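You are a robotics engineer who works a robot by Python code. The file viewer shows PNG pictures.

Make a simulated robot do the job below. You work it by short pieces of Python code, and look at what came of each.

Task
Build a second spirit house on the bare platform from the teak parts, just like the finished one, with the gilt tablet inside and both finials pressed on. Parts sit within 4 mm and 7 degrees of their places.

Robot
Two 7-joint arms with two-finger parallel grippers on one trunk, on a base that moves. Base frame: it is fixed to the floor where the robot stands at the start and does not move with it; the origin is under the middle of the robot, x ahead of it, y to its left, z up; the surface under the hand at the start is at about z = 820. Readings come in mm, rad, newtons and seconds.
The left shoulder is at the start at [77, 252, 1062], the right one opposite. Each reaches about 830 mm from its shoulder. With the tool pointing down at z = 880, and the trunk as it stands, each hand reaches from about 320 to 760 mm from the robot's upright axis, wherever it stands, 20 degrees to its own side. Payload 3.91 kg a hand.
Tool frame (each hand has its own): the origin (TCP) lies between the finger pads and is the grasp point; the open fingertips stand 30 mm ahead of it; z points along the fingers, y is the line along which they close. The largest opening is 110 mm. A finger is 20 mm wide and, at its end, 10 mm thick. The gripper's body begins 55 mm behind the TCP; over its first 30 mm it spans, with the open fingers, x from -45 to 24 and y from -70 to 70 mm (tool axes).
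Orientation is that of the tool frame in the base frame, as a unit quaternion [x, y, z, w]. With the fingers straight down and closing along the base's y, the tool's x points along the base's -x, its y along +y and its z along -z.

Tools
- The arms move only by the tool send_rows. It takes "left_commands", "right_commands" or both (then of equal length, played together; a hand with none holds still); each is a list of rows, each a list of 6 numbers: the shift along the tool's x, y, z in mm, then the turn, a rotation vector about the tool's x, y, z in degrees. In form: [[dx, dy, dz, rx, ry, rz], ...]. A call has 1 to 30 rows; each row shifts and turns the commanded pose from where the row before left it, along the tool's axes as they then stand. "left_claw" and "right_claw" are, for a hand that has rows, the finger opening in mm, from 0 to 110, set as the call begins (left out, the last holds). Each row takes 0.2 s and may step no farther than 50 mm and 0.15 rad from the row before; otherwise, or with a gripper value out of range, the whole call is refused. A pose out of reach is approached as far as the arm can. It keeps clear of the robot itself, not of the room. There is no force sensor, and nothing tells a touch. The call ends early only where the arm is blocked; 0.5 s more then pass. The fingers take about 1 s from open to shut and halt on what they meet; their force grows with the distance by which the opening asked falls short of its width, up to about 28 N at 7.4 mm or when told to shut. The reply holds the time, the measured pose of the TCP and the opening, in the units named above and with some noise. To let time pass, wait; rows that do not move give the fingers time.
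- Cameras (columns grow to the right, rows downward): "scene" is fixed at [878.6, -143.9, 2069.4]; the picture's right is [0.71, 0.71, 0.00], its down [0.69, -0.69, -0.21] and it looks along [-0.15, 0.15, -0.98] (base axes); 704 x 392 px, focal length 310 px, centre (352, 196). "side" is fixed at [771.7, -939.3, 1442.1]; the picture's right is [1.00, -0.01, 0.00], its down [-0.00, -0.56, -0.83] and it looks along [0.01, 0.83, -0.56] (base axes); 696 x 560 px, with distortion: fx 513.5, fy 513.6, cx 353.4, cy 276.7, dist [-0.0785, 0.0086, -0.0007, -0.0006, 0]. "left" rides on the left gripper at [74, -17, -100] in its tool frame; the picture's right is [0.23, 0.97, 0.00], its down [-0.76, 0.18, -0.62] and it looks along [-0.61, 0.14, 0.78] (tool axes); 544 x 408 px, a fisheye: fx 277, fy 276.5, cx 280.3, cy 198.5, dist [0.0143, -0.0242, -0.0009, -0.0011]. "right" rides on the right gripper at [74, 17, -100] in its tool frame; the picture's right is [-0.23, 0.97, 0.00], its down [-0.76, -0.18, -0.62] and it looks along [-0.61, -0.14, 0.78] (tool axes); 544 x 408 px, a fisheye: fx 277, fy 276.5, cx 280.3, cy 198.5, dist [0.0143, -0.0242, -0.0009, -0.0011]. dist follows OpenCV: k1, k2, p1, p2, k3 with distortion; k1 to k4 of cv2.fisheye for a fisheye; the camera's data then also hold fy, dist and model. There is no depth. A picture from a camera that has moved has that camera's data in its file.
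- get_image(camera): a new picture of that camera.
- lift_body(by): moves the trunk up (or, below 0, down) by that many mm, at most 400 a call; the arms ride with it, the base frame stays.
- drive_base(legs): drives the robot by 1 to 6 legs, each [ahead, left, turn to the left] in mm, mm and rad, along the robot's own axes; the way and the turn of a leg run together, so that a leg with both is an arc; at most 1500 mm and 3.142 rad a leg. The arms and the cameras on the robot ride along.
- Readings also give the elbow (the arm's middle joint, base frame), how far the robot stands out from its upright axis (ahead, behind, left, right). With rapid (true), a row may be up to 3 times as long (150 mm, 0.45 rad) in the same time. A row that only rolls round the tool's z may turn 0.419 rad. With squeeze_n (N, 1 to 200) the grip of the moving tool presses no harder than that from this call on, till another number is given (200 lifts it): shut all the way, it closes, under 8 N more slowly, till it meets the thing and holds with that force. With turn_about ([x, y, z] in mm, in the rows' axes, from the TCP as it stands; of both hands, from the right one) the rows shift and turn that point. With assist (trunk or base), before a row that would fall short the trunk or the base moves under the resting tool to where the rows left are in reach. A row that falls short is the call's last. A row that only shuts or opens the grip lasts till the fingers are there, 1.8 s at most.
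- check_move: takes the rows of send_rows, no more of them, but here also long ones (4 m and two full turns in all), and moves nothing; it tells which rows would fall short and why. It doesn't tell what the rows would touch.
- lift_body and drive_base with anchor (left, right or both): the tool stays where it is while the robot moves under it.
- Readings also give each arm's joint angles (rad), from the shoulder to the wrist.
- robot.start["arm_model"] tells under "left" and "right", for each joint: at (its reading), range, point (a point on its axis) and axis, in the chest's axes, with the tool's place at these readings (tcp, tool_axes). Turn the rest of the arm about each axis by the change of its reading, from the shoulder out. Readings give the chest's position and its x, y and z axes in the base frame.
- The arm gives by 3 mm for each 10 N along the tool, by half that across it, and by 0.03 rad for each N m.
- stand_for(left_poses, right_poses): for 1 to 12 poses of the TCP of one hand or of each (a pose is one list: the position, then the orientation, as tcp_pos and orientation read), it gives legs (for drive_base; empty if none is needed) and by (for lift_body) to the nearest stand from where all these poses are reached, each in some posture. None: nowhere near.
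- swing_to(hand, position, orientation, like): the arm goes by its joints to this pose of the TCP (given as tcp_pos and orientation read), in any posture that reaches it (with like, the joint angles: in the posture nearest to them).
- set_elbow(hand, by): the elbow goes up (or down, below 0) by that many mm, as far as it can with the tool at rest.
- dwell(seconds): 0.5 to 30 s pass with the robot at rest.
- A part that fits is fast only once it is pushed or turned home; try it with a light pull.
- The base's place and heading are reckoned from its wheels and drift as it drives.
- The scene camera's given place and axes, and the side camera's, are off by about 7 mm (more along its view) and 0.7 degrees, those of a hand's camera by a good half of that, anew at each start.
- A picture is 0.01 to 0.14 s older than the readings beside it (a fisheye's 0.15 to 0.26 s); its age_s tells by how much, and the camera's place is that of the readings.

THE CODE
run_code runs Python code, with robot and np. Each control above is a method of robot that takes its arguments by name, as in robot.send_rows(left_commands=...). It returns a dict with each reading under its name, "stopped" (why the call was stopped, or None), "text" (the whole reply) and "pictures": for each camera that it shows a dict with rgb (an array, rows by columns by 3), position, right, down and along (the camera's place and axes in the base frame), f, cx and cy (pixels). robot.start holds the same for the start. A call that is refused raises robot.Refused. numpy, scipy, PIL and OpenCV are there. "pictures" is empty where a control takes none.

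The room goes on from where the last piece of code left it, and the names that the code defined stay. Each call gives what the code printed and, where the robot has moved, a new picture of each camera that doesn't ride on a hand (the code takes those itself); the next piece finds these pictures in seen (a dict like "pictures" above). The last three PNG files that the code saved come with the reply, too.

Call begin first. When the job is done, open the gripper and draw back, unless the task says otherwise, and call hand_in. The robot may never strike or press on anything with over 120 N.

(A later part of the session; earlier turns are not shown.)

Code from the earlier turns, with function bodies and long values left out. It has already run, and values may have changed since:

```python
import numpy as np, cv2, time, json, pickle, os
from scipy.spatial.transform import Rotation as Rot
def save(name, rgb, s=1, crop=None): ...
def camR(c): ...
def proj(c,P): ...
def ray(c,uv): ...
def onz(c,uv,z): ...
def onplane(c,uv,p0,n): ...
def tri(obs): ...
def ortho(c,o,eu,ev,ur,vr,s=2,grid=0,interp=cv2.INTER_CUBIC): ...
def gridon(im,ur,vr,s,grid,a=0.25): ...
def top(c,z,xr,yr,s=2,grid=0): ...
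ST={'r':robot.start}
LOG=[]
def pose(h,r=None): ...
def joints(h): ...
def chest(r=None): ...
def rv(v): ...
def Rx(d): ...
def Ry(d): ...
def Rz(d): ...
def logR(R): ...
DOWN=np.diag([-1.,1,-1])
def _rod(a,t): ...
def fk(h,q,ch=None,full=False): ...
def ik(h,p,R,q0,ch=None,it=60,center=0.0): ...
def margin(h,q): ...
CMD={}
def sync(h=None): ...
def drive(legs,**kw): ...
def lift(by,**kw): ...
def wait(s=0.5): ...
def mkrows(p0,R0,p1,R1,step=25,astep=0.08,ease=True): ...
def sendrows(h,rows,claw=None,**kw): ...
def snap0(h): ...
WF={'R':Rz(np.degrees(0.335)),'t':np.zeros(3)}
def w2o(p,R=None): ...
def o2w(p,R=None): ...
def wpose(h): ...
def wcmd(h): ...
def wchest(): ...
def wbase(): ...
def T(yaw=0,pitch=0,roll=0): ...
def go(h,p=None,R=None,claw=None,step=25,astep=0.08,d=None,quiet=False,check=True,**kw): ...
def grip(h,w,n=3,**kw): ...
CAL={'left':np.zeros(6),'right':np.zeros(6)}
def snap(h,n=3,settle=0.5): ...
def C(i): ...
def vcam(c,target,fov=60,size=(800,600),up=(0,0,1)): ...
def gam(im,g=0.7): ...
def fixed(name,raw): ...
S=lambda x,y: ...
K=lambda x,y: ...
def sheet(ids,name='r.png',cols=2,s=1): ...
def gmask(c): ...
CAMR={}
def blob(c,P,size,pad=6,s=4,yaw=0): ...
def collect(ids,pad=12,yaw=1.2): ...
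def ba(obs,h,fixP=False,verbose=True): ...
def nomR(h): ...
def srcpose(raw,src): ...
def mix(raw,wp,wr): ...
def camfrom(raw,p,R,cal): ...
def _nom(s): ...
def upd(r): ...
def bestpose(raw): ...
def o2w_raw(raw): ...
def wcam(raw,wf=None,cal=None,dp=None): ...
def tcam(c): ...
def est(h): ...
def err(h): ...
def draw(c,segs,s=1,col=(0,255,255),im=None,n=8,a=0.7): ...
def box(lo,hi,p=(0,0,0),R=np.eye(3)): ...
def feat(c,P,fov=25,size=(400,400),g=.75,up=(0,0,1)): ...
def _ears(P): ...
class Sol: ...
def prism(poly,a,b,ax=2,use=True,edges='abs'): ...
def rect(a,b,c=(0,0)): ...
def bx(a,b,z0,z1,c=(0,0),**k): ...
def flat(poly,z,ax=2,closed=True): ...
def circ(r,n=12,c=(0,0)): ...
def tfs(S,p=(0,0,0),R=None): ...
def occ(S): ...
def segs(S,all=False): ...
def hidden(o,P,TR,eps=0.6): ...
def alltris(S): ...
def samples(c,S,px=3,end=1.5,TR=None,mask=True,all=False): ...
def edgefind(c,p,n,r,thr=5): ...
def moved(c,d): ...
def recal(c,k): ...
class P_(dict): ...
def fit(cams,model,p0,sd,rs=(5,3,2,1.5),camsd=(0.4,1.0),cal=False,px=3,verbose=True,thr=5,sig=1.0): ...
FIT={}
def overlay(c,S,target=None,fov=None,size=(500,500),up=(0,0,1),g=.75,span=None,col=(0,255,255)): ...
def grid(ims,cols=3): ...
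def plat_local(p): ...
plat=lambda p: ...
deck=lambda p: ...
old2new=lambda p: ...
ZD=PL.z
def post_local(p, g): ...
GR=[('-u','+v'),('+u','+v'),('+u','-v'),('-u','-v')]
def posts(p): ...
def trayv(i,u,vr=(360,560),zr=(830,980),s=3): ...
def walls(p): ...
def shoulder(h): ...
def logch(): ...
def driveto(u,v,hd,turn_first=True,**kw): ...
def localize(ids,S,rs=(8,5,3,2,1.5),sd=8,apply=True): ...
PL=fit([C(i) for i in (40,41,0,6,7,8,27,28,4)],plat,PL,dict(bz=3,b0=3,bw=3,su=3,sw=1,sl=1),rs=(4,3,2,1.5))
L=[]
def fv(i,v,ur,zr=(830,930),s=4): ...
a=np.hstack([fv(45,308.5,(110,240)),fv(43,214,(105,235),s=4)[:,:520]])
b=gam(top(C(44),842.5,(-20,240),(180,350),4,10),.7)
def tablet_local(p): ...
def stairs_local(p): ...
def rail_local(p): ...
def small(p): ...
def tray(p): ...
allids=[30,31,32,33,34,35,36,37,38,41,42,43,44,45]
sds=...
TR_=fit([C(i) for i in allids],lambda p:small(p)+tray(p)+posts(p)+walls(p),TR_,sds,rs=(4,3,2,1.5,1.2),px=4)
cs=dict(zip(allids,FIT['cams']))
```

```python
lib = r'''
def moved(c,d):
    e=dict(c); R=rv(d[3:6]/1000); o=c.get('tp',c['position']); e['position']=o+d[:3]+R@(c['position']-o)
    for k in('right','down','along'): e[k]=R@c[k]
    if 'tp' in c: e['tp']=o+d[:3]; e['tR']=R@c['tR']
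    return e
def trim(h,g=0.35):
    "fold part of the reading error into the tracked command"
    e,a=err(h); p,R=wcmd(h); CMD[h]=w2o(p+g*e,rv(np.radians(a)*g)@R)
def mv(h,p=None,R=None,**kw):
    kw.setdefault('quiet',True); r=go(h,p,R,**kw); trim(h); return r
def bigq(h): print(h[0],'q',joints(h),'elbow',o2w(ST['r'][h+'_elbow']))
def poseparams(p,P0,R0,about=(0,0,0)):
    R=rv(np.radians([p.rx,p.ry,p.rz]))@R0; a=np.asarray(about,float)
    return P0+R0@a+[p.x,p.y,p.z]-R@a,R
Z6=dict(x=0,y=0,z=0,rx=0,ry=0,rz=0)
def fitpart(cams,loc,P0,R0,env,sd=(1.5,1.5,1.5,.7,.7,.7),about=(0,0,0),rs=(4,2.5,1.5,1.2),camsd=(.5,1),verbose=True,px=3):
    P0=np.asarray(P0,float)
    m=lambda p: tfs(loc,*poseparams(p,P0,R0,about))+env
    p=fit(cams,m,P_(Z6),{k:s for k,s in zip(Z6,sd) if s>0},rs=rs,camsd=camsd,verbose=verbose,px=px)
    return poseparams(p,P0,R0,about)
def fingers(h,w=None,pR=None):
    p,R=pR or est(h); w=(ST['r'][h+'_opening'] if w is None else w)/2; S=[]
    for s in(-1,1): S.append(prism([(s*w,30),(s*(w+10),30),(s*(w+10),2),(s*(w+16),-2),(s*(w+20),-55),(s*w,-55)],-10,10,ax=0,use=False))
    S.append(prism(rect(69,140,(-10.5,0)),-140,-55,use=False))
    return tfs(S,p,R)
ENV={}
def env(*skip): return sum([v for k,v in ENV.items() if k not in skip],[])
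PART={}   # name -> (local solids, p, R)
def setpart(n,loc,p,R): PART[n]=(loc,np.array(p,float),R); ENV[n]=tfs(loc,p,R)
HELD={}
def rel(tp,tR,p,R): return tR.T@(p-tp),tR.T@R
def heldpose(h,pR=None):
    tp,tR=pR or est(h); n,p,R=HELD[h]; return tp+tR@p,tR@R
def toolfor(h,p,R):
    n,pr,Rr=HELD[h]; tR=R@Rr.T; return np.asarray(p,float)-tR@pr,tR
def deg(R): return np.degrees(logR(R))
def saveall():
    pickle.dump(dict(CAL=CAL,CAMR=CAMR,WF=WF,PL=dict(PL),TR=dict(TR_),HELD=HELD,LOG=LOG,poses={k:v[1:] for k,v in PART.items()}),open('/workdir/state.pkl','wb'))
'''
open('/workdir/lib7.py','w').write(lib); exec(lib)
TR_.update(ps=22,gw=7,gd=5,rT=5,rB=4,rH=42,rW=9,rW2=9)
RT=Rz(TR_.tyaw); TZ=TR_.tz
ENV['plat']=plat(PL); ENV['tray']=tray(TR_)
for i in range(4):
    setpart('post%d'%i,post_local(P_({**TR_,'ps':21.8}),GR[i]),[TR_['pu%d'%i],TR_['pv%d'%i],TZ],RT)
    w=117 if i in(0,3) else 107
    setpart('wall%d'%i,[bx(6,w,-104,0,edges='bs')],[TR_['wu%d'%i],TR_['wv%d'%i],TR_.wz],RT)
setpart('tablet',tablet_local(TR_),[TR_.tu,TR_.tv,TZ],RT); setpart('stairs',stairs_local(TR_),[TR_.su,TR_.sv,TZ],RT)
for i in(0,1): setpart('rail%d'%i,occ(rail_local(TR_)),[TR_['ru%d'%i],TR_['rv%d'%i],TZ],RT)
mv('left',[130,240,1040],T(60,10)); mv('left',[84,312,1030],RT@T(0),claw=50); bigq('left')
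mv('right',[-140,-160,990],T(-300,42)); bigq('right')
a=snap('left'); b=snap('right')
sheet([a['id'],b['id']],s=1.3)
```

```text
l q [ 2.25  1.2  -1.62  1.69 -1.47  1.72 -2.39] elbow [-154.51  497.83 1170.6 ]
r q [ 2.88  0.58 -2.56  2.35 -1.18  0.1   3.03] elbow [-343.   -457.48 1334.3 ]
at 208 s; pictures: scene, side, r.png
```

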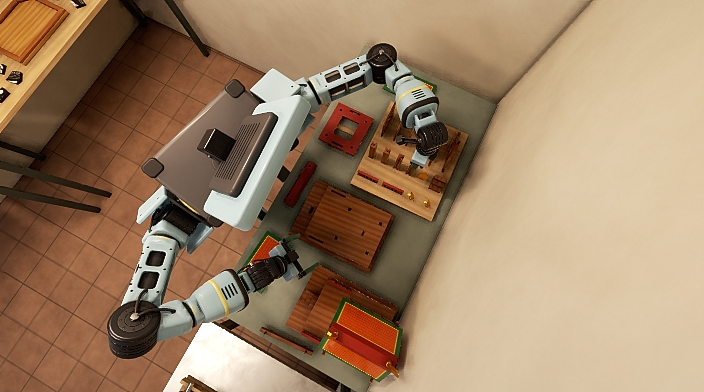

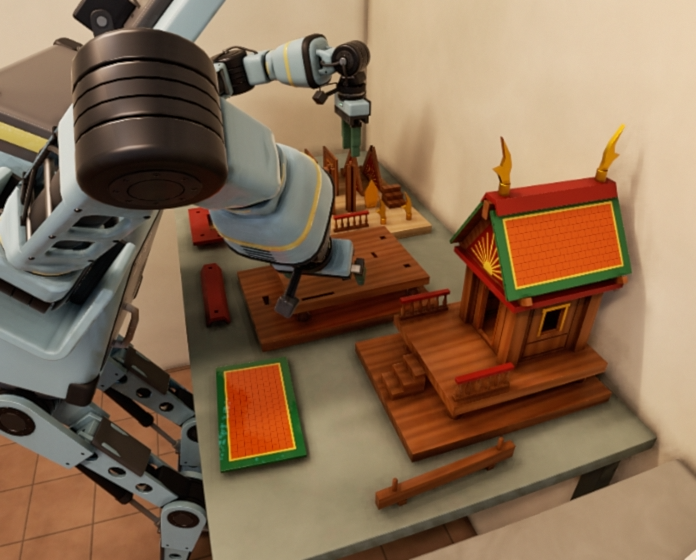

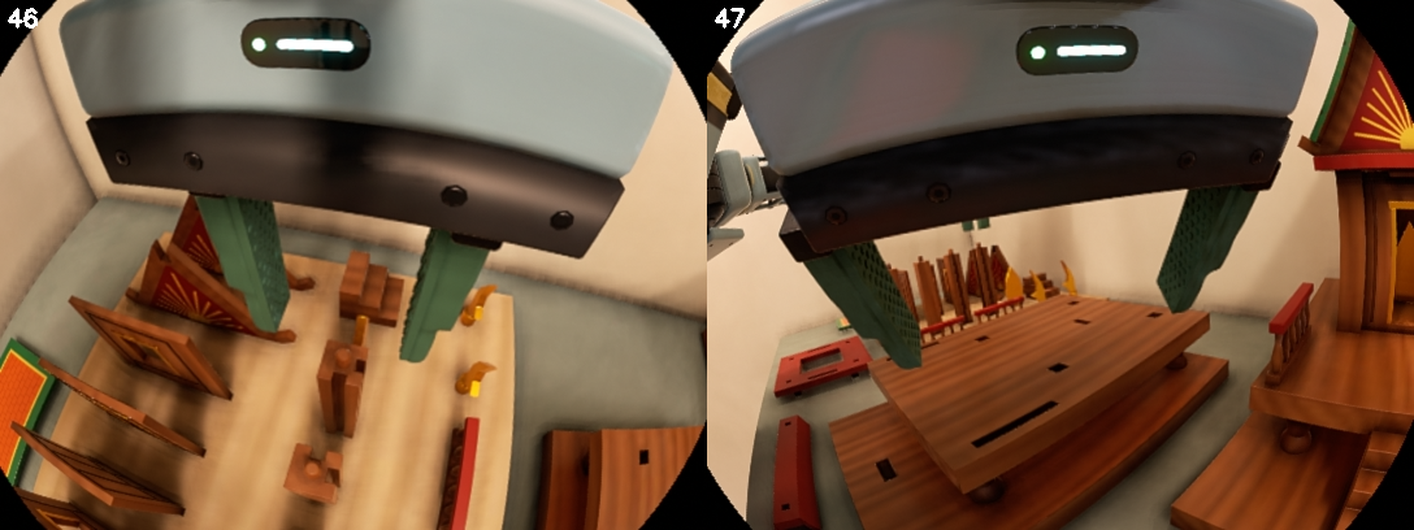

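```python
def vis(h,E=None,rs=(3,2,1.2),c=None,verbose=True):
    "fit this hand's camera to the known scene and tie the tracked command to it"
    c=c or snap(h); E=env() if E is None else E
    fit([c],lambda p:E,P_(),{},rs=rs,camsd=(1.0,1.5),verbose=False); f=FIT['cams'][0]
    pc,Rc=wcmd(h)
    if verbose: print('vis',c['id'],'n',FIT['n'],'med %.2f'%FIT['med'],'dp',FIT['dp'][0],'vs cmd',f['tp']-pc,deg(f['tR']@Rc.T))
    Rn=Rot.from_matrix([f['tR'],Rc]).mean().as_matrix()
    # keep the point 30 mm ahead of the TCP where the picture puts it
    CMD[h]=w2o(f['tp']+f['tR']@[0,0,30]-Rn@[0,0,30],Rn)
    return f
f=vis('left',c=a)
loc,P,R=PART['post3']
P2,R2=fitpart([f],loc,P,R,env('post3'),sd=(1,1,0,0,0,1),camsd=(.2,.3))
go('left',P+[0,0,150],RT@T(0),claw=40); f=vis('left')
go('left',P+[0,0,122],RT@T(0),step=10); f=vis('left')
w=grip('left',0,2); print('width',w,*err('left'))
c=snap('left'); 
save('r.png',np.hstack([overlay(x,ENV['post3']+fingers('left',pR=(x['tp'],x['tR'])),P+[0,0,100],span=110) for x in (f,c)]))
```

```text
vis 46 n 771 med 0.25 dp [ 0.16 -0.18  0.14 -0.88  0.3  -0.64] vs cmd [1.3  0.9  0.28] [0.   0.08 0.14]
fit n=773 med=0.25 | x=0.05(0.2) y=-0.10(0.1) rz=0.17(0.6)
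l at [ 82.42 312.01 992.7 ] err [-1.29  0.03  0.24] [ 0.04  0.05 -0.11] open 40.4 q [ 2.19  1.22 -1.66  1.72 -1.5   1.63 -2.38]
vis 48 n 843 med 0.28 dp [ 0.37 -0.62 -0.15 -0.28  0.49 -1.7 ] vs cmd [-0.78 -0.48  0.19] [ 0.02  0.12 -0.28]
l at [ 84.78 311.48 964.7 ] err [ 0.58 -0.27  0.4 ] [ 0.02  0.   -0.12] open 40.4 q [ 2.14  1.22 -1.67  1.73 -1.53  1.57 -2.38]
vis 49 n 844 med 0.32 dp [-0.04 -0.1  -0.37 -1.08  0.22 -2.16] vs cmd [ 0.27 -0.17 -0.11] [-0.    0.12 -0.27]
width 21.6 [0.15 0.03 0.59] [ 0.07  0.04 -0.05]
at 213 s; pictures: scene, side, r.png
```

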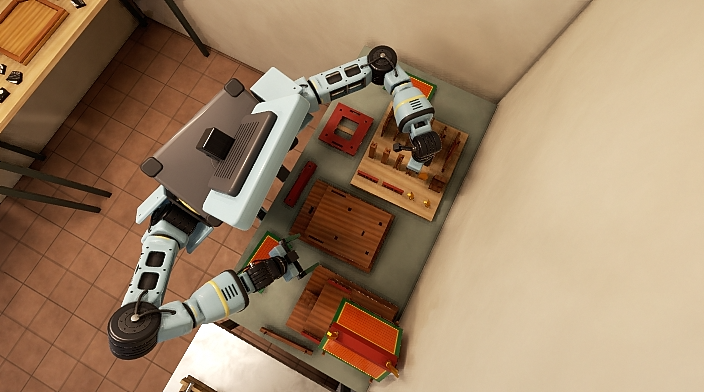

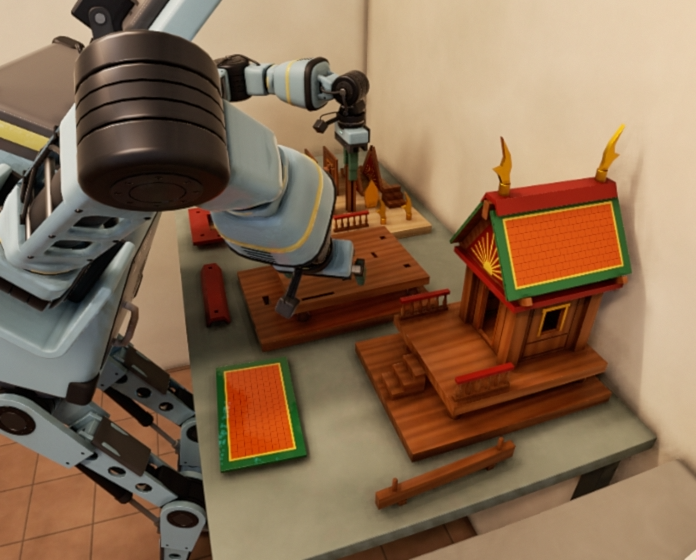

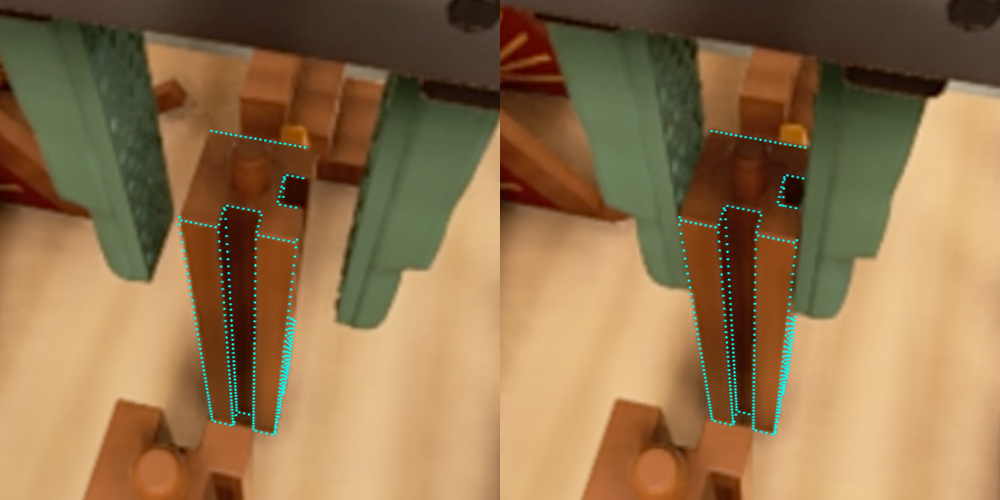

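```python
def attach(h,n,f):
    loc,P,R=PART[n]; HELD[h]=(n,)+rel(f['tp'],f['tR'],P,R); ENV.pop(n,None)
def inhand(h,c=None,sd=(.7,.3,.7,.3,.7,.3),verbose=True,rs=(3,2,1.2)):
    "fit the held part in the tool frame"
    c=c or snap(h); t=tcam(c); t['mask']=gmask(c); n,p,R=HELD[h]; 
    p2,R2=fitpart([t],PART[n][0],p,R,fingers(h,c['raw']['st'][h+'_opening'],(np.zeros(3),np.eye(3)))[:2],sd=sd,about=R.T@(-p),camsd=None,verbose=verbose,rs=rs)
    return p2,R2,t
attach('left','post3',f); print(HELD['left'][1],deg(HELD['left'][2]@DOWN.T))
go('left',d=[0,0,20],step=5); go('left',d=[0,0,60],quiet=True)
mv('left',[65,150,1050]); 
go('left',*toolfor('left',[65,60,ZD+30],np.eye(3)))
a=snap('left'); b=snap('right'); p2,R2,t=inhand('left',a)
S=tfs(PART['post3'][0],*heldpose('left'))
save('r.png',np.hstack([overlay(a,S+ENV['plat'],[65,60,930],span=120,size=(600,600)),overlay(b,S+ENV['plat'],[65,60,925],span=90,size=(600,600))]))
```

```text
[  0.02   0.17 121.89] [-0.   -0.12 -0.27]
l at [ 85.27 313.75 983.9 ] err [ 0.43  1.07 -0.03] [ 0.05  0.04 -0.12] open 21.6 q [ 2.17  1.22 -1.64  1.72 -1.51  1.62 -2.39]
l at [  66.32   60.07 1051.4 ] err [0.77 0.52 0.59] [ 0.2  -0.43  0.19] open 21.6 q [ 2.28  0.63 -1.61  1.61 -1.38  1.67 -1.89]
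fit n=159 med=0.25 | x=0.05(0.4) y=-0.09(0.2) z=0.16(0.5) rx=-0.02(0.1) ry=-0.12(0.3) rz=0.02(0.3)
at 221 s; pictures: scene, side, r.png
```

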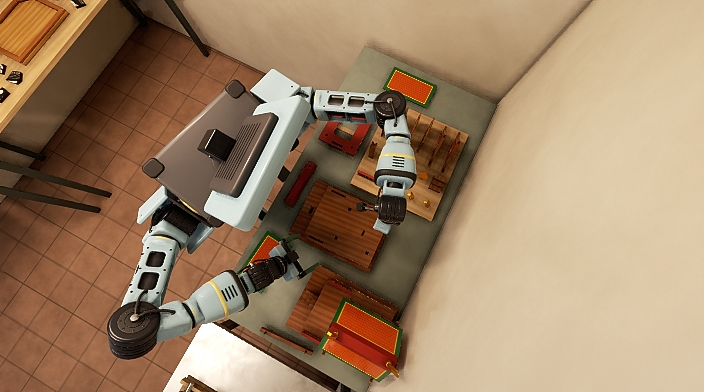

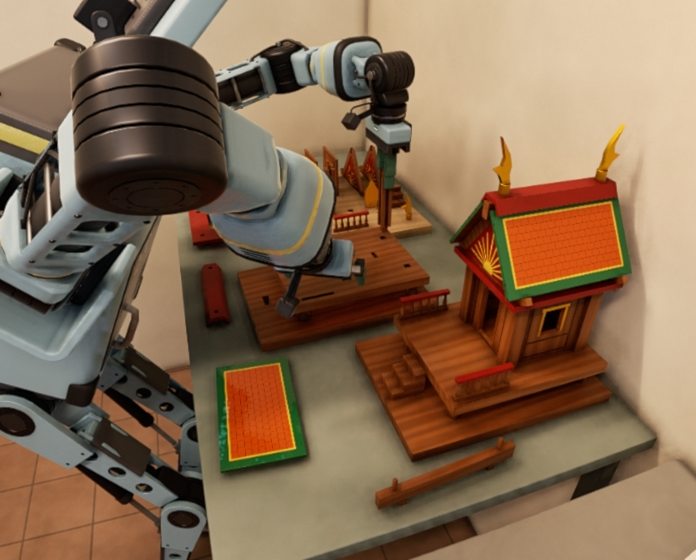

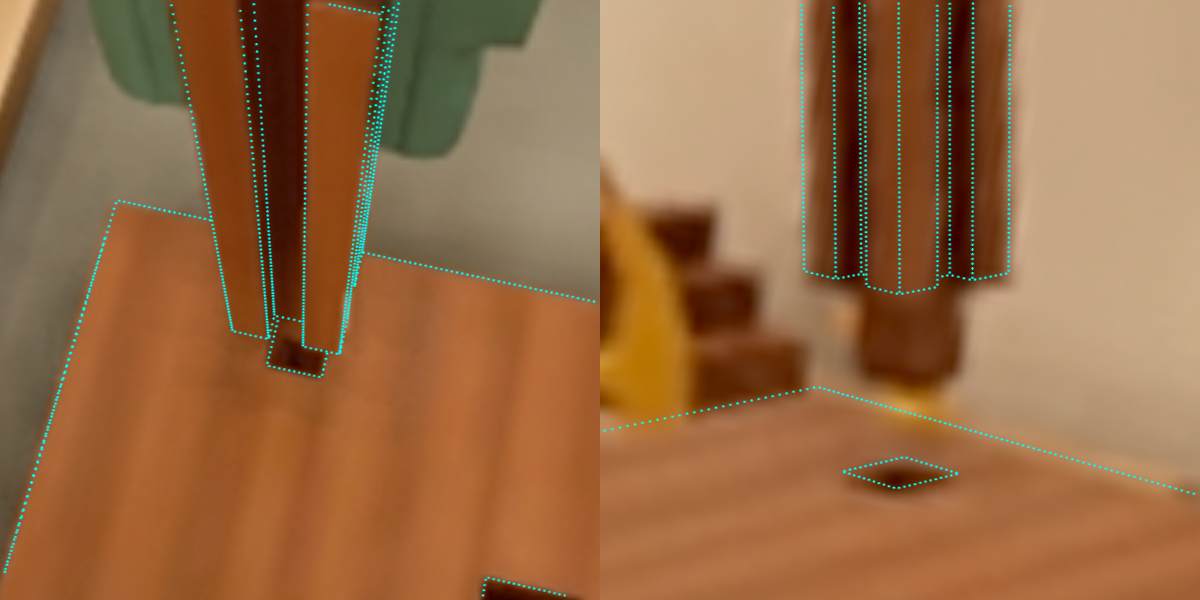

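```python
lib = r'''
OTHER={'left':'right','right':'left'}
def measure(h,both=True,sd=(1.5,1.5,1.5,.25,.25,.4),about=(0,0,0),rs=(3,2,1.2),E=None,verbose=False):
    cams=[snap(h)]+([snap(OTHER[h],settle=0)] if both else [])
    n=HELD[h][0]; P0,R0=heldpose(h,(cams[0]['tp'],cams[0]['tR'])); E=env() if E is None else E
    E=E+fingers(h,pR=(cams[0]['tp'],cams[0]['tR']))[:2]
    P,R=fitpart(cams,PART[n][0],P0,R0,E,sd=sd,about=about,rs=rs,camsd=(.8,1.3),verbose=verbose)
    FIT['pose']=(P,R); return P,R
def shift(h,P,R,Pt,Rt,gain=1,rgain=1,**kw):
    "move the tool so that a part now at (P,R) comes to (Pt,Rt)"
    pc,Rc=wcmd(h); dR=rv(rgain*logR(Rt@R.T)); kw.setdefault('quiet',True); kw.setdefault('step',6)
    return go(h,P+gain*(np.asarray(Pt)-P)+dR@(pc-P),dR@Rc,check=False,**kw)
def align(h,Pt,Rt,tol=.25,atol=.25,n=4,**kw):
    Pt=np.asarray(Pt,float)
    for i in range(n+1):
        P,R=measure(h,**kw); e=P-Pt; a=deg(R@Rt.T)
        print('align',FIT['cams'][0]['id'],'e',e,'rot',a,'sd',np.array(list(FIT['sd'].values())),'med %.2f'%FIT['med'])
        if (np.abs(e[:2]).max()<tol and abs(e[2])<1.5 and np.abs(a).max()<atol) or i==n: break
        shift(h,P,R,Pt,Rt,gain=1 if i==0 else .8,rgain=.8)
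    return P,R
def look(target,span,name='r.png',size=(520,520),extra=None):
    S=FIT['S'] if extra is None else FIT['S']+extra
    save(name,np.hstack([overlay(c,S,np.asarray(target,float),span=span,size=size) for c in FIT['cams']]))
'''
open('/workdir/lib8.py','w').write(lib); exec(lib)
go('left',d=[0,0,-12],quiet=True)
P,R=align('left',[65,60,ZD+18],np.eye(3)); print(FIT['dp'])
look([65,60,912],70)
```

```text
align 53 e [ 1.69  0.69 -0.3 ] rot [ 0.27 -0.32  0.11] sd [0.36 0.23 0.54 0.13 0.2  0.36] med 0.18
align 55 e [ 0.1  -0.2  -0.09] rot [0.05 0.06 0.08] sd [0.38 0.24 0.56 0.13 0.2  0.36] med 0.18
[[ 0.08 -0.72  0.2  -1.12  0.5  -0.08]
 [ 0.54  0.73  0.35  1.45 -0.44  0.06]]
at 223 s; pictures: scene, side, r.png
```

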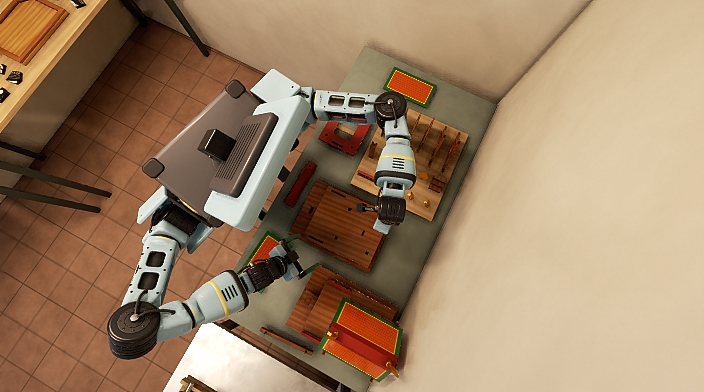

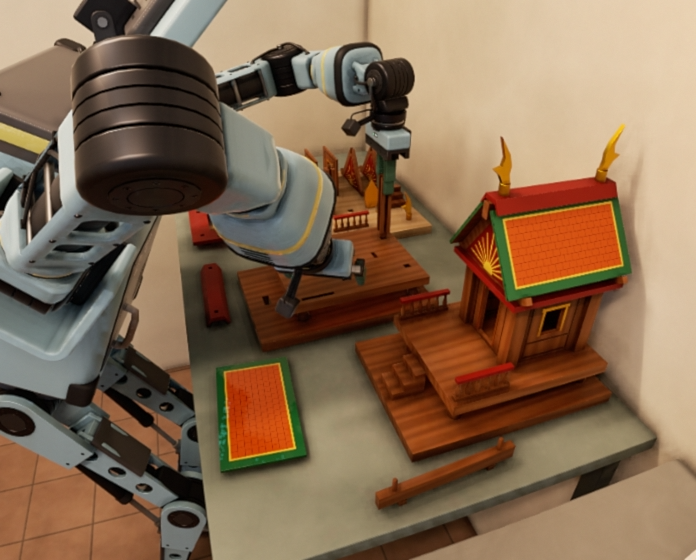

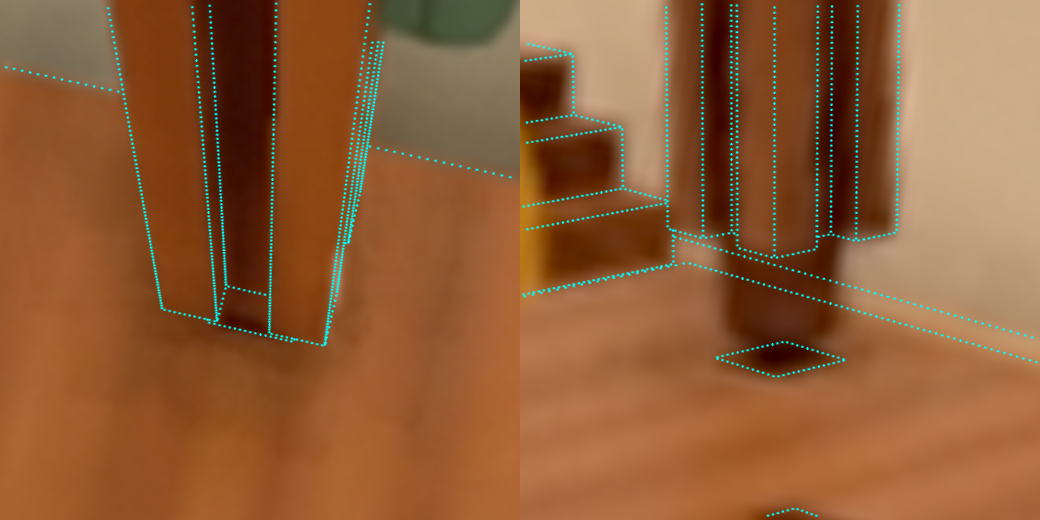

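```python
def lower(h,steps,Pt,**kw):
    for dz in steps:
        go(h,d=[0,0,-dz],step=2,quiet=True,check=False); P,R=measure(h,**kw)
        print('down',dz,'part',P-Pt,'rot',deg(R),'err',*err(h))
    return P,R
P,R=lower('left',[8],np.array([65,60,ZD]))
if P[2]-ZD<11.2: P,R=lower('left',[8,3],np.array([65,60,ZD]))
look([65,60,912],70)
```

```text
down 8 part [-0.01 -0.03  9.66] rot [0.01 0.   0.05] err [1.09 0.69 0.14] [ 0.22 -0.28  0.21]
down 8 part [ 0.08 -0.07  1.6 ] rot [0.05 0.08 0.08] err [ 0.91  0.66 -0.71] [ 0.24 -0.24  0.2 ]
down 3 part [-0.33 -0.24  0.44] rot [0.03 0.02 0.08] err [ 0.67 -0.13  1.51] [ 0.21 -0.29  0.23]
at 228 s; pictures: scene, side, r.png
```

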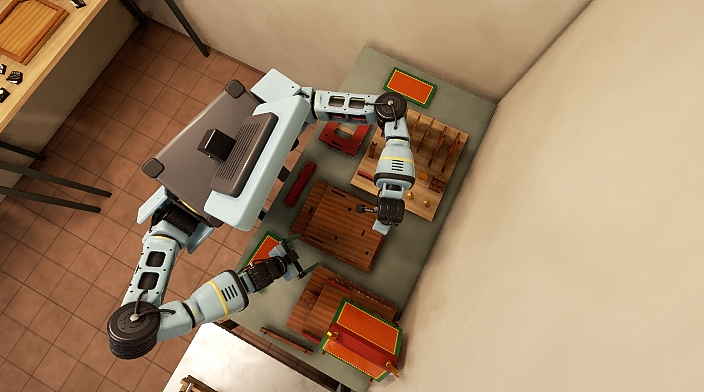

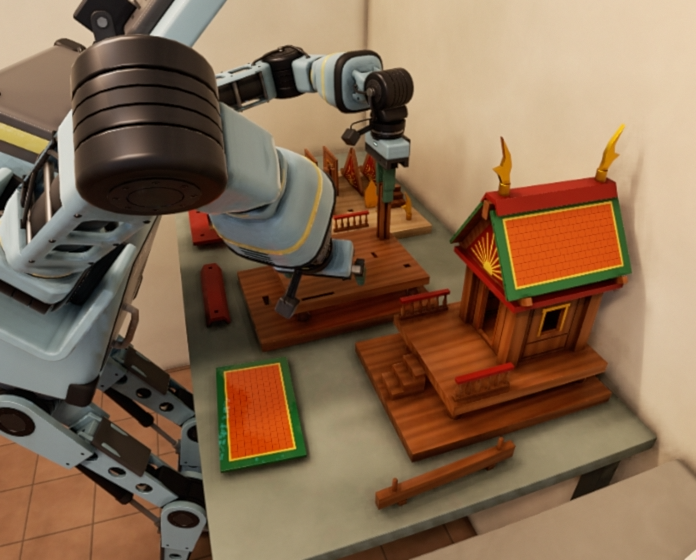

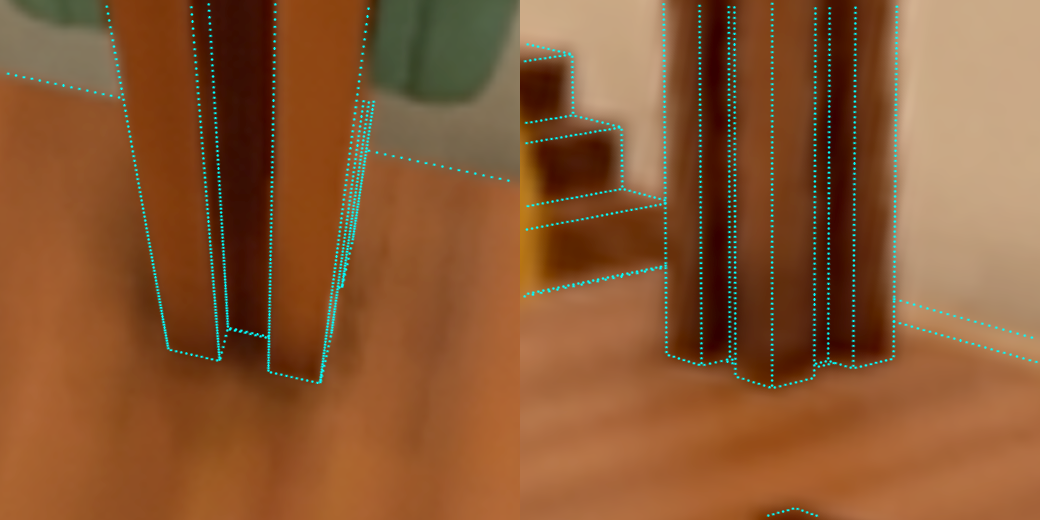

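```python
def release(h,P,R,w,up=45,n=None):
    n=HELD[h][0]; grip(h,w,4); setpart(n,PART[n][0],P,R); del HELD[h]
    if up: go(h,d=[0,0,up],step=10,quiet=True)
def pick(h,n,off,Rt,w0,hover=45,refit=(1,1,0,0,0,.7),**kw):
    loc,P,R=PART[n]
    mv(h,P+R@off+[0,0,hover],R@Rt,claw=w0); f=vis(h)
    if refit:
        P,R=fitpart([f],loc,P,R,env(n),sd=refit,camsd=(.2,.3)); setpart(n,loc,P,R)
    go(h,P+R@off+[0,0,6],R@Rt,step=10,quiet=True); f=vis(h)
    go(h,P+R@off,R@Rt,step=4,quiet=True); f=vis(h)
    w=grip(h,0,2,**kw); print('width',w,*err(h)); attach(h,n,f); print('rel',HELD[h][1],deg(HELD[h][2]@Rt))
    return f
release('left',[65,60,ZD],np.eye(3),40,up=60)
print([o2w(np.array([x,y,820.])) for x,y in((850,790),(1140,-140))])
mv('left',[110,220,1080],T(90)); mv('left',[141,311,1030],T(180))
f=pick('left','tablet',[0,0,73],T(180),26)
go('left',d=[0,0,18],step=5); go('left',d=[0,0,40],quiet=True)
p2,R2,t=inhand('left')
save('r.png',np.hstack([overlay(f,tfs(*PART['tablet'])+fingers('left',26,(f['tp'],f['tR'])),span=130,target=PART['tablet'][1]+[0,0,50]),overlay(t,FIT['S'],up=(0,0,-1),span=130)]))
```

```text
[array([319.87, 769.2 , 820.  ]), array([ 280.48, -204.17,  820.  ])]
vis 63 n 584 med 0.26 dp [ 0.62 -0.59 -0.56 -0.25  1.18 -2.36] vs cmd [ 0.57 -0.25 -0.53] [-0.08 -0.17  0.02]
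fit n=584 med=0.24 | x=-0.09(0.4) y=0.25(0.2) rz=-0.01(0.5)
vis 64 n 516 med 0.21 dp [ 0.77 -0.07 -0.34 -0.87  0.72 -1.99] vs cmd [-0.03  0.5  -0.02] [-0.29  0.15 -0.37]
vis 65 n 515 med 0.19 dp [ 0.57 -0.1  -0.68  0.32  0.48 -1.02] vs cmd [-0.29 -1.07  0.07] [ 0.38 -0.01  0.14]
width 6.1 [-0.38  0.17  0.69] [0.2  0.01 0.13]
rel [ 0.28 -0.6  73.08] [-0.38 -0.01  0.14]
l at [140.21 310.61 934.9 ] err [-0.69  0.1   0.77] [ 0.24 -0.05  0.13] open 6.1 q [ 2.19  1.07 -1.85  1.46 -1.49  1.45  0.64]
fit n=23 med=0.88 | x=0.24(0.6) y=0.09(0.2) z=0.01(0.7) rx=0.02(0.3) ry=0.13(0.5) rz=0.06(0.3)
at 251 s; pictures: scene, side, r.png
```

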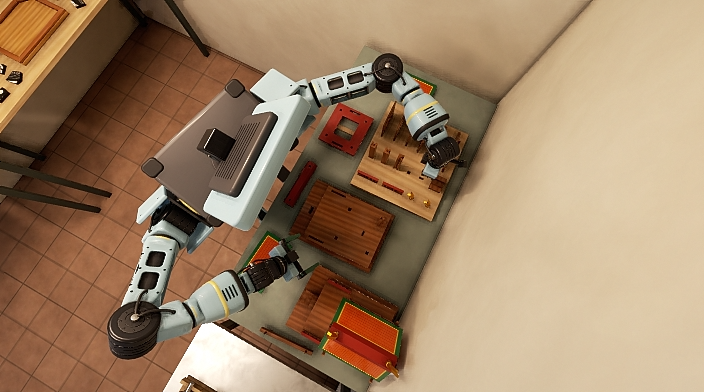

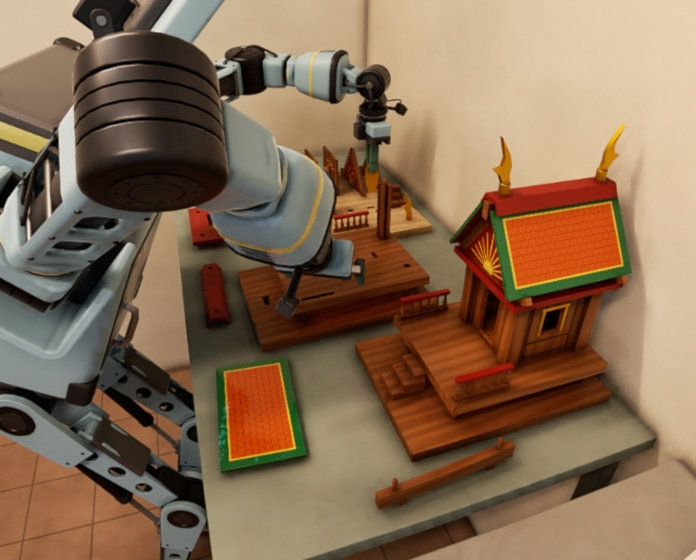

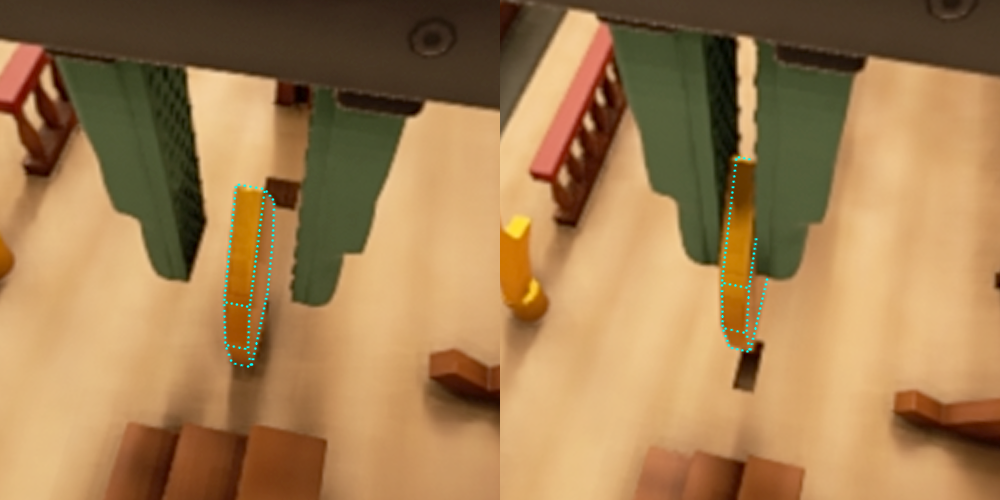

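```python
def center(h):
    "the pads centre and square the part in the closing direction"
    n,p,R=HELD[h]; k=np.argmax(np.abs(R[1])); a=R[:,k]*np.sign(R[1,k]); dR=rv(np.cross(a,[0,1,0]))
    p=dR@p; p[1]=0; HELD[h]=(n,p,dR@R)
center('left')
mv('left',[120,280,1090],T(150)); mv('left',[0,130,1140],T(90)); mv('left',[20,0,1130],T(90))
Pt=np.array([20,0,ZD]); Rt=Rz(-90)
mv('left',*toolfor('left',Pt+[0,0,60],Rt)); go('left',*toolfor('left',Pt+[0,0,20],Rt),quiet=True,step=10)
P,R=align('left',Pt+[0,0,20],Rt,n=2)
look(Pt+[0,0,35],120)
```

```text
align 67 e [0.51 0.39 0.24] rot [-0.   -0.2   0.05] sd [0.35 0.45 0.88 0.24 0.24 0.38] med 0.18
align 69 e [-0.13  0.18  0.01] rot [-0.22  0.18  0.07] sd [0.3  0.44 0.9  0.25 0.24 0.38] med 0.17
at 263 s; pictures: scene, side, r.png
```

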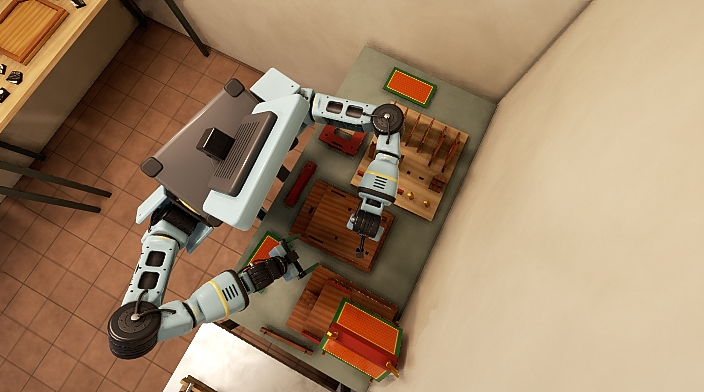

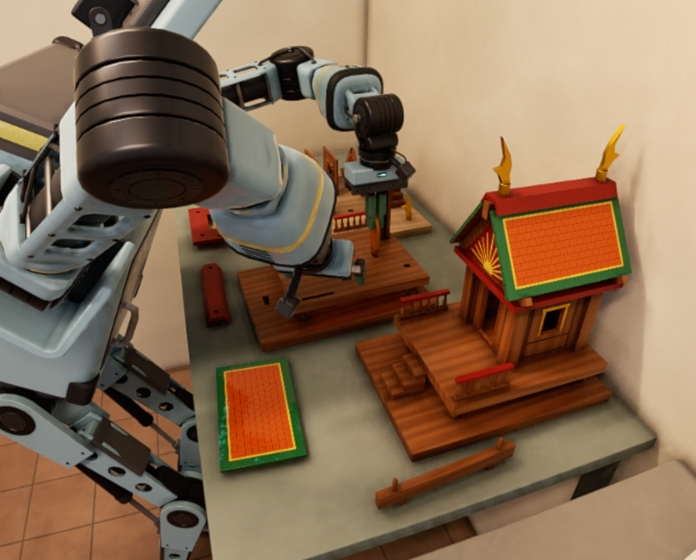

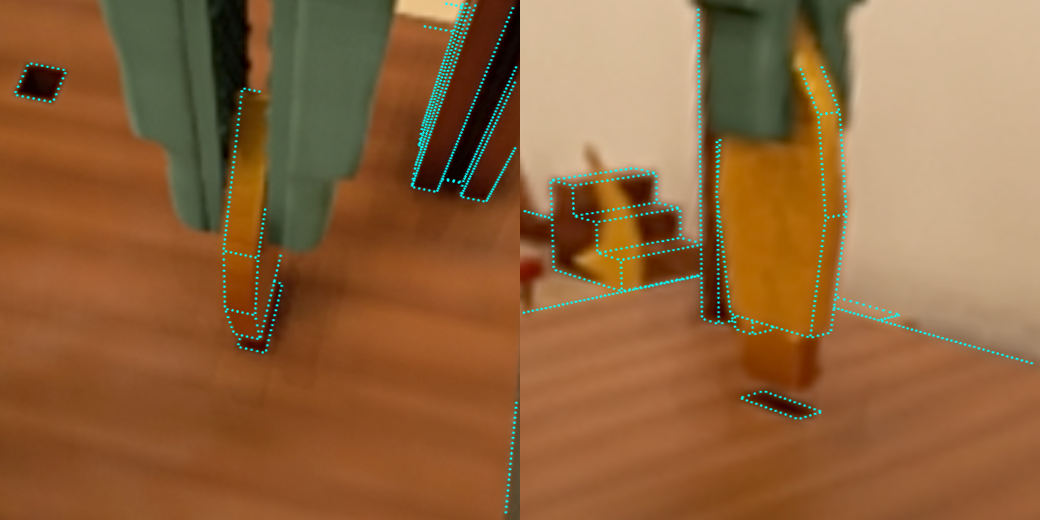

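```python
P,R=lower('left',[12],Pt)
if P[2]-ZD<9.3:
    P,R=lower('left',[6,3],Pt)
look(Pt+[0,0,35],120)
```

```text
down 12 part [0.21 0.55 8.74] rot [ -0.25  -0.05 -90.  ] err [0.46 0.17 1.4 ] [-0.12 -0.02  0.06]
down 6 part [-0.23 -0.13  2.3 ] rot [ -0.3   -0.02 -89.97] err [ 0.85 -0.06  1.74] [-0.16 -0.02  0.06]
down 3 part [ 0.15 -0.1   0.3 ] rot [ -0.16  -0.08 -89.97] err [1.11 0.54 2.44] [-0.09 -0.09  0.1 ]
at 269 s; pictures: scene, side, r.png
```

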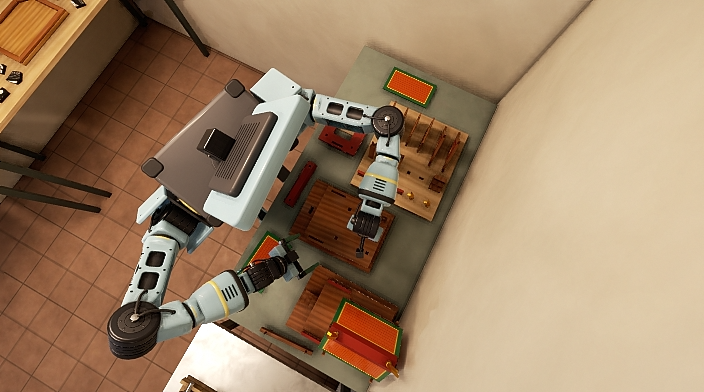

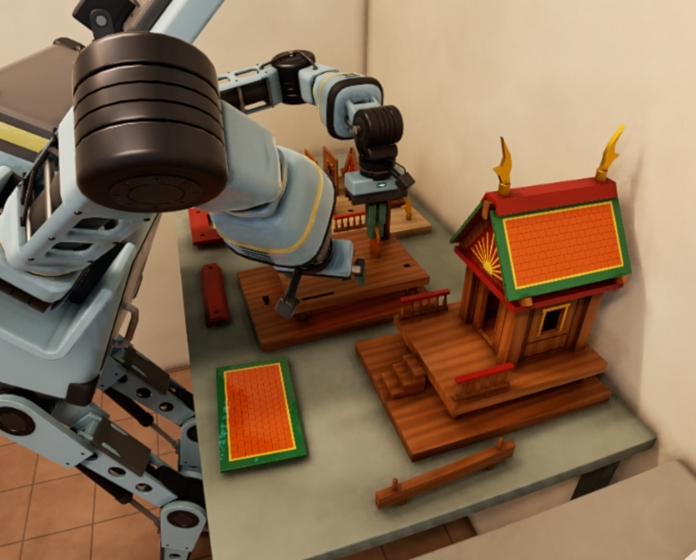

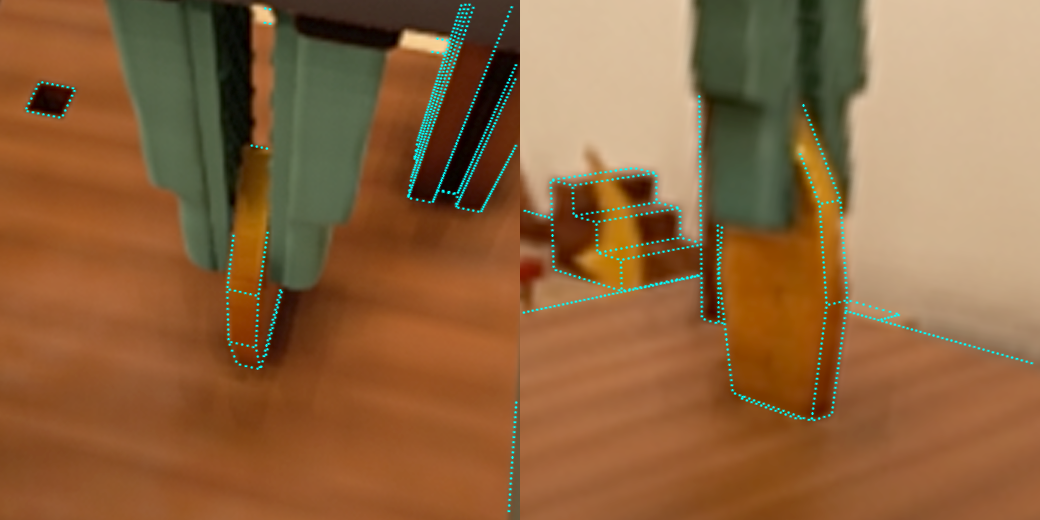

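```python
release('left',Pt,Rt,26,up=100)
def do_post(i,Pt):
    Pt=np.array(Pt,float); n='post%d'%i; P=PART[n][1]
    mv('left',[P[0],200,1120],T(0)); mv('left',[P[0],P[1],1040],T(0))
    pick('left',n,[0,0,122],T(0),42)
    go('left',d=[0,0,20],step=5,quiet=True); go('left',d=[0,0,60],quiet=True)
    p2,R2,t=inhand('left'); HELD['left']=(n,p2,R2)
    mv('left',[Pt[0],230,1190]); mv('left',[Pt[0],Pt[1],1190]); mv('left',*toolfor('left',Pt+[0,0,50],np.eye(3)))
    go('left',*toolfor('left',Pt+[0,0,18],np.eye(3)),quiet=True,step=10)
    P,R=align('left',Pt+[0,0,18],np.eye(3))
    P,R=lower('left',[8],Pt)
    assert P[2]-ZD<11.2
    P,R=lower('left',[8,3],Pt)
    assert abs(P[2]-ZD)<1
    look(Pt+[0,0,30],110,size=(400,400))
    release('left',Pt,np.eye(3),40,up=70)
do_post(0,[65,-60,ZD])
```

```text
vis 77 n 1033 med 0.24 dp [ 0.11  0.5  -0.27 -1.18 -0.17 -0.15] vs cmd [0.17 0.45 0.47] [-0.11  0.11  0.19]
fit n=1032 med=0.24 | x=0.06(0.2) y=0.03(0.1) rz=-0.19(0.5)
vis 78 n 959 med 0.27 dp [-0.33  0.84  0.15 -1.1  -0.23 -0.73] vs cmd [0.24 0.02 0.09] [-0.17  0.14  0.  ]
vis 79 n 923 med 0.27 dp [ 0.58  0.61  0.14 -0.34 -0.28 -0.25] vs cmd [-0.02  0.19 -0.67] [-0.14  0.14 -0.01]
width 21.6 [-0.45 -0.67  0.3 ] [ 0.09 -0.35  0.04]
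rel [ -0.3    0.09 121.33] [-0.14 -0.13 -0.01]
fit n=150 med=0.18 | x=0.00(0.4) y=0.07(0.1) z=-0.17(0.5) rx=0.20(0.1) ry=0.16(0.3) rz=0.03(0.3)
align 81 e [-0.69 -1.2  -0.02] rot [ 0.08 -0.02 -0.05] sd [0.44 0.24 0.63 0.12 0.2  0.36] med 0.17
align 83 e [ 0.17  0.43 -0.22] rot [ 0.09 -0.06 -0.02] sd [0.43 0.24 0.61 0.12 0.2  0.36] med 0.17
align 85 e [ 0.12  0.34 -0.33] rot [ 0.09 -0.06 -0.03] sd [0.43 0.24 0.61 0.12 0.2  0.36] med 0.17
align 87 e [ 0.08  0.35 -0.3 ] rot [ 0.09 -0.06 -0.02] sd [0.44 0.24 0.61 0.12 0.2  0.36] med 0.17
align 89 e [-0.77  0.    0.64] rot [-0.12  0.42 -0.02] sd [0.44 0.24 0.59 0.12 0.2  0.36] med 0.17
down 8 part [ 0.37 -0.15 10.67] rot [ 0.08 -0.03 -0.05] err [-0.73 -0.94  0.18] [ 0.22 -0.26 -0.13]
down 8 part [ 0.14 -0.28  3.01] rot [ 0.09 -0.08 -0.02] err [-1.13 -1.28  0.54] [ 0.24 -0.27 -0.13]
down 3 part [ 0.18 -0.19  0.21] rot [ 0.15 -0.15 -0.07] err [-0.63 -1.07  1.04] [ 0.36 -0.33 -0.19]
at 312 s; pictures: scene, side, r.png
```

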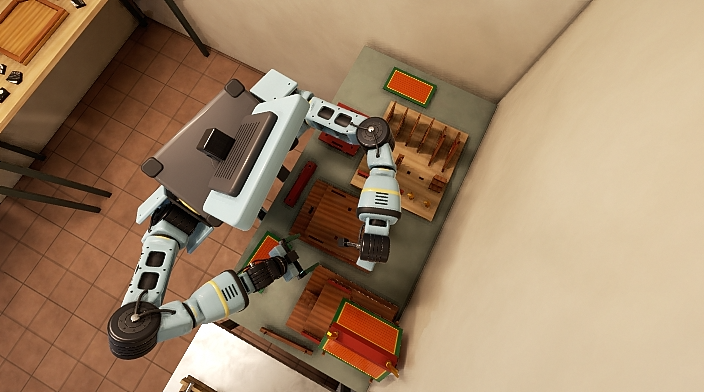

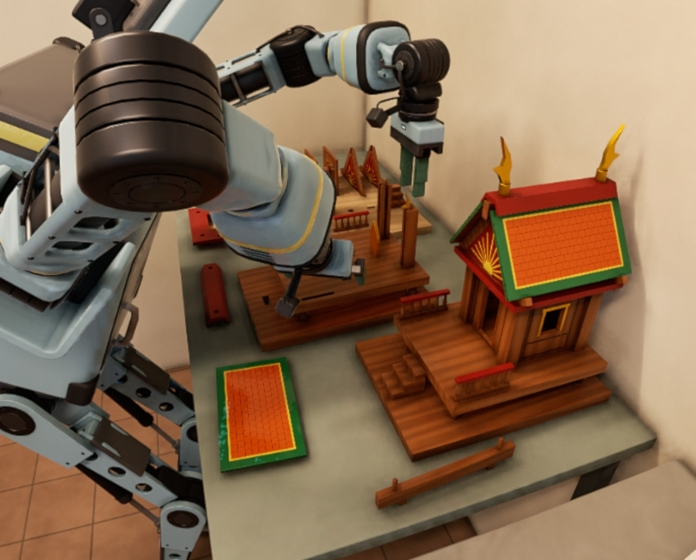

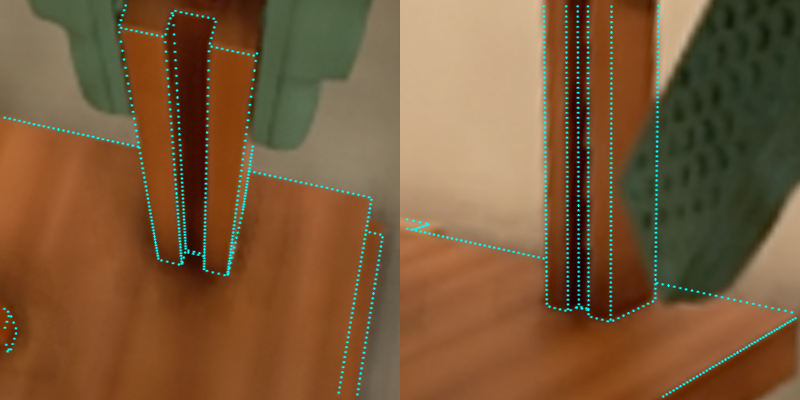

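```python
align.__defaults__=(.45,.35,3)
do_post(2,[-65,60,ZD]); os.rename('r.png','l.png')
do_post(1,[-65,-60,ZD]); saveall()
```

```text
vis 97 n 906 med 0.24 dp [ 0.99  0.28  0.73 -1.25 -0.33  0.5 ] vs cmd [0.54 0.06 0.2 ] [ 0.07  0.22 -0.14]
fit n=905 med=0.23 | x=0.09(0.2) y=-0.03(0.1) rz=0.04(0.5)
vis 98 n 860 med 0.30 dp [ 0.26 -0.04  0.39 -1.29  0.52 -0.58] vs cmd [ 0.56 -0.18 -0.16] [ 0.03 -0.01  0.04]
vis 99 n 826 med 0.32 dp [ 0.69 -0.06  0.28 -1.11  1.09 -0.13] vs cmd [0.2  0.21 0.1 ] [ 0.04 -0.    0.04]
width 21.5 [-0.75  0.06 -0.05] [-0.   -0.09  0.04]
rel [  0.2   -0.29 122.1 ] [0.04 0.   0.04]
fit n=98 med=0.31 | x=-0.20(0.4) y=0.02(0.2) z=-0.13(0.5) rx=0.12(0.1) ry=0.12(0.2) rz=-0.02(0.3)
align 101 e [-0.55  0.34  0.45] rot [-0.07  0.13  0.02] sd [0.28 0.22 0.54 0.16 0.17 0.35] med 0.18
align 103 e [ 0.04 -0.51  0.4 ] rot [-0.1   0.13 -0.03] sd [0.26 0.22 0.57 0.16 0.17 0.35] med 0.17
align 105 e [ 0.79 -0.05  0.39] rot [ 0.21 -0.37  0.13] sd [0.25 0.23 0.56 0.16 0.16 0.35] med 0.17
align 107 e [-0.47  0.34  0.21] rot [-0.1   0.14  0.08] sd [0.28 0.23 0.56 0.16 0.18 0.35] med 0.17
down 8 part [-0.13  0.26  8.91] rot [-0.08  0.13  0.01] err [0.02 0.27 0.44] [-0.04  0.01  0.23]
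down 8 part [-0.44  0.34  1.42] rot [-0.11  0.14  0.03] err [0.03 0.5  0.68] [-0.09 -0.01  0.24]
down 3 part [-0.5   0.22  0.56] rot [-0.06  0.13  0.06] err [-0.36  0.19  2.78] [-0.04 -0.05  0.2 ]
vis 115 n 792 med 0.21 dp [ 0.75  0.37 -0.34 -1.14  0.17 -1.91] vs cmd [0.23 0.53 0.01] [0.   0.06 0.15]
fit n=799 med=0.22 | x=0.08(0.2) y=-0.04(0.2) rz=0.47(0.5)
vis 116 n 758 med 0.22 dp [ 0.55  0.08 -0.86 -1.47  0.5  -0.63] vs cmd [ 0.54 -0.44  0.57] [ 0.07  0.02 -0.27]
vis 117 n 727 med 0.23 dp [ 0.74 -0.22 -0.09 -1.44  0.29 -0.04] vs cmd [-0.44 -0.1  -0.02] [0.09 0.03 0.23]
width 21.6 [-0.36  0.14 -0.35] [ 0.12 -0.02  0.13]
rel [ -0.51  -0.09 121.98] [ 0.09 -0.03  0.23]
fit n=69 med=0.17 | x=-0.43(0.4) y=-0.01(0.2) z=-0.27(0.5) rx=0.02(0.1) ry=0.20(0.2) rz=-0.03(0.3)
align 119 e [0.05 0.28 0.66] rot [-0.16  0.15  0.06] sd [0.29 0.22 0.38 0.17 0.17 0.34] med 0.22
down 8 part [ 0.3   0.05 10.43] rot [-0.12  0.13  0.09] err [0.61 0.44 0.3 ] [-0.18  0.06  0.12]
down 8 part [-0.13 -0.14  2.51] rot [-0.15  0.1   0.07] err [0.18 0.07 0.15] [-0.2   0.07  0.13]
down 3 part [ 0.17 -0.14  0.1 ] rot [-0.16  0.11  0.09] err [1.04 0.53 0.36] [-0.19  0.05  0.12]
at 379 s; pictures: scene, side, l.png, r.png
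```

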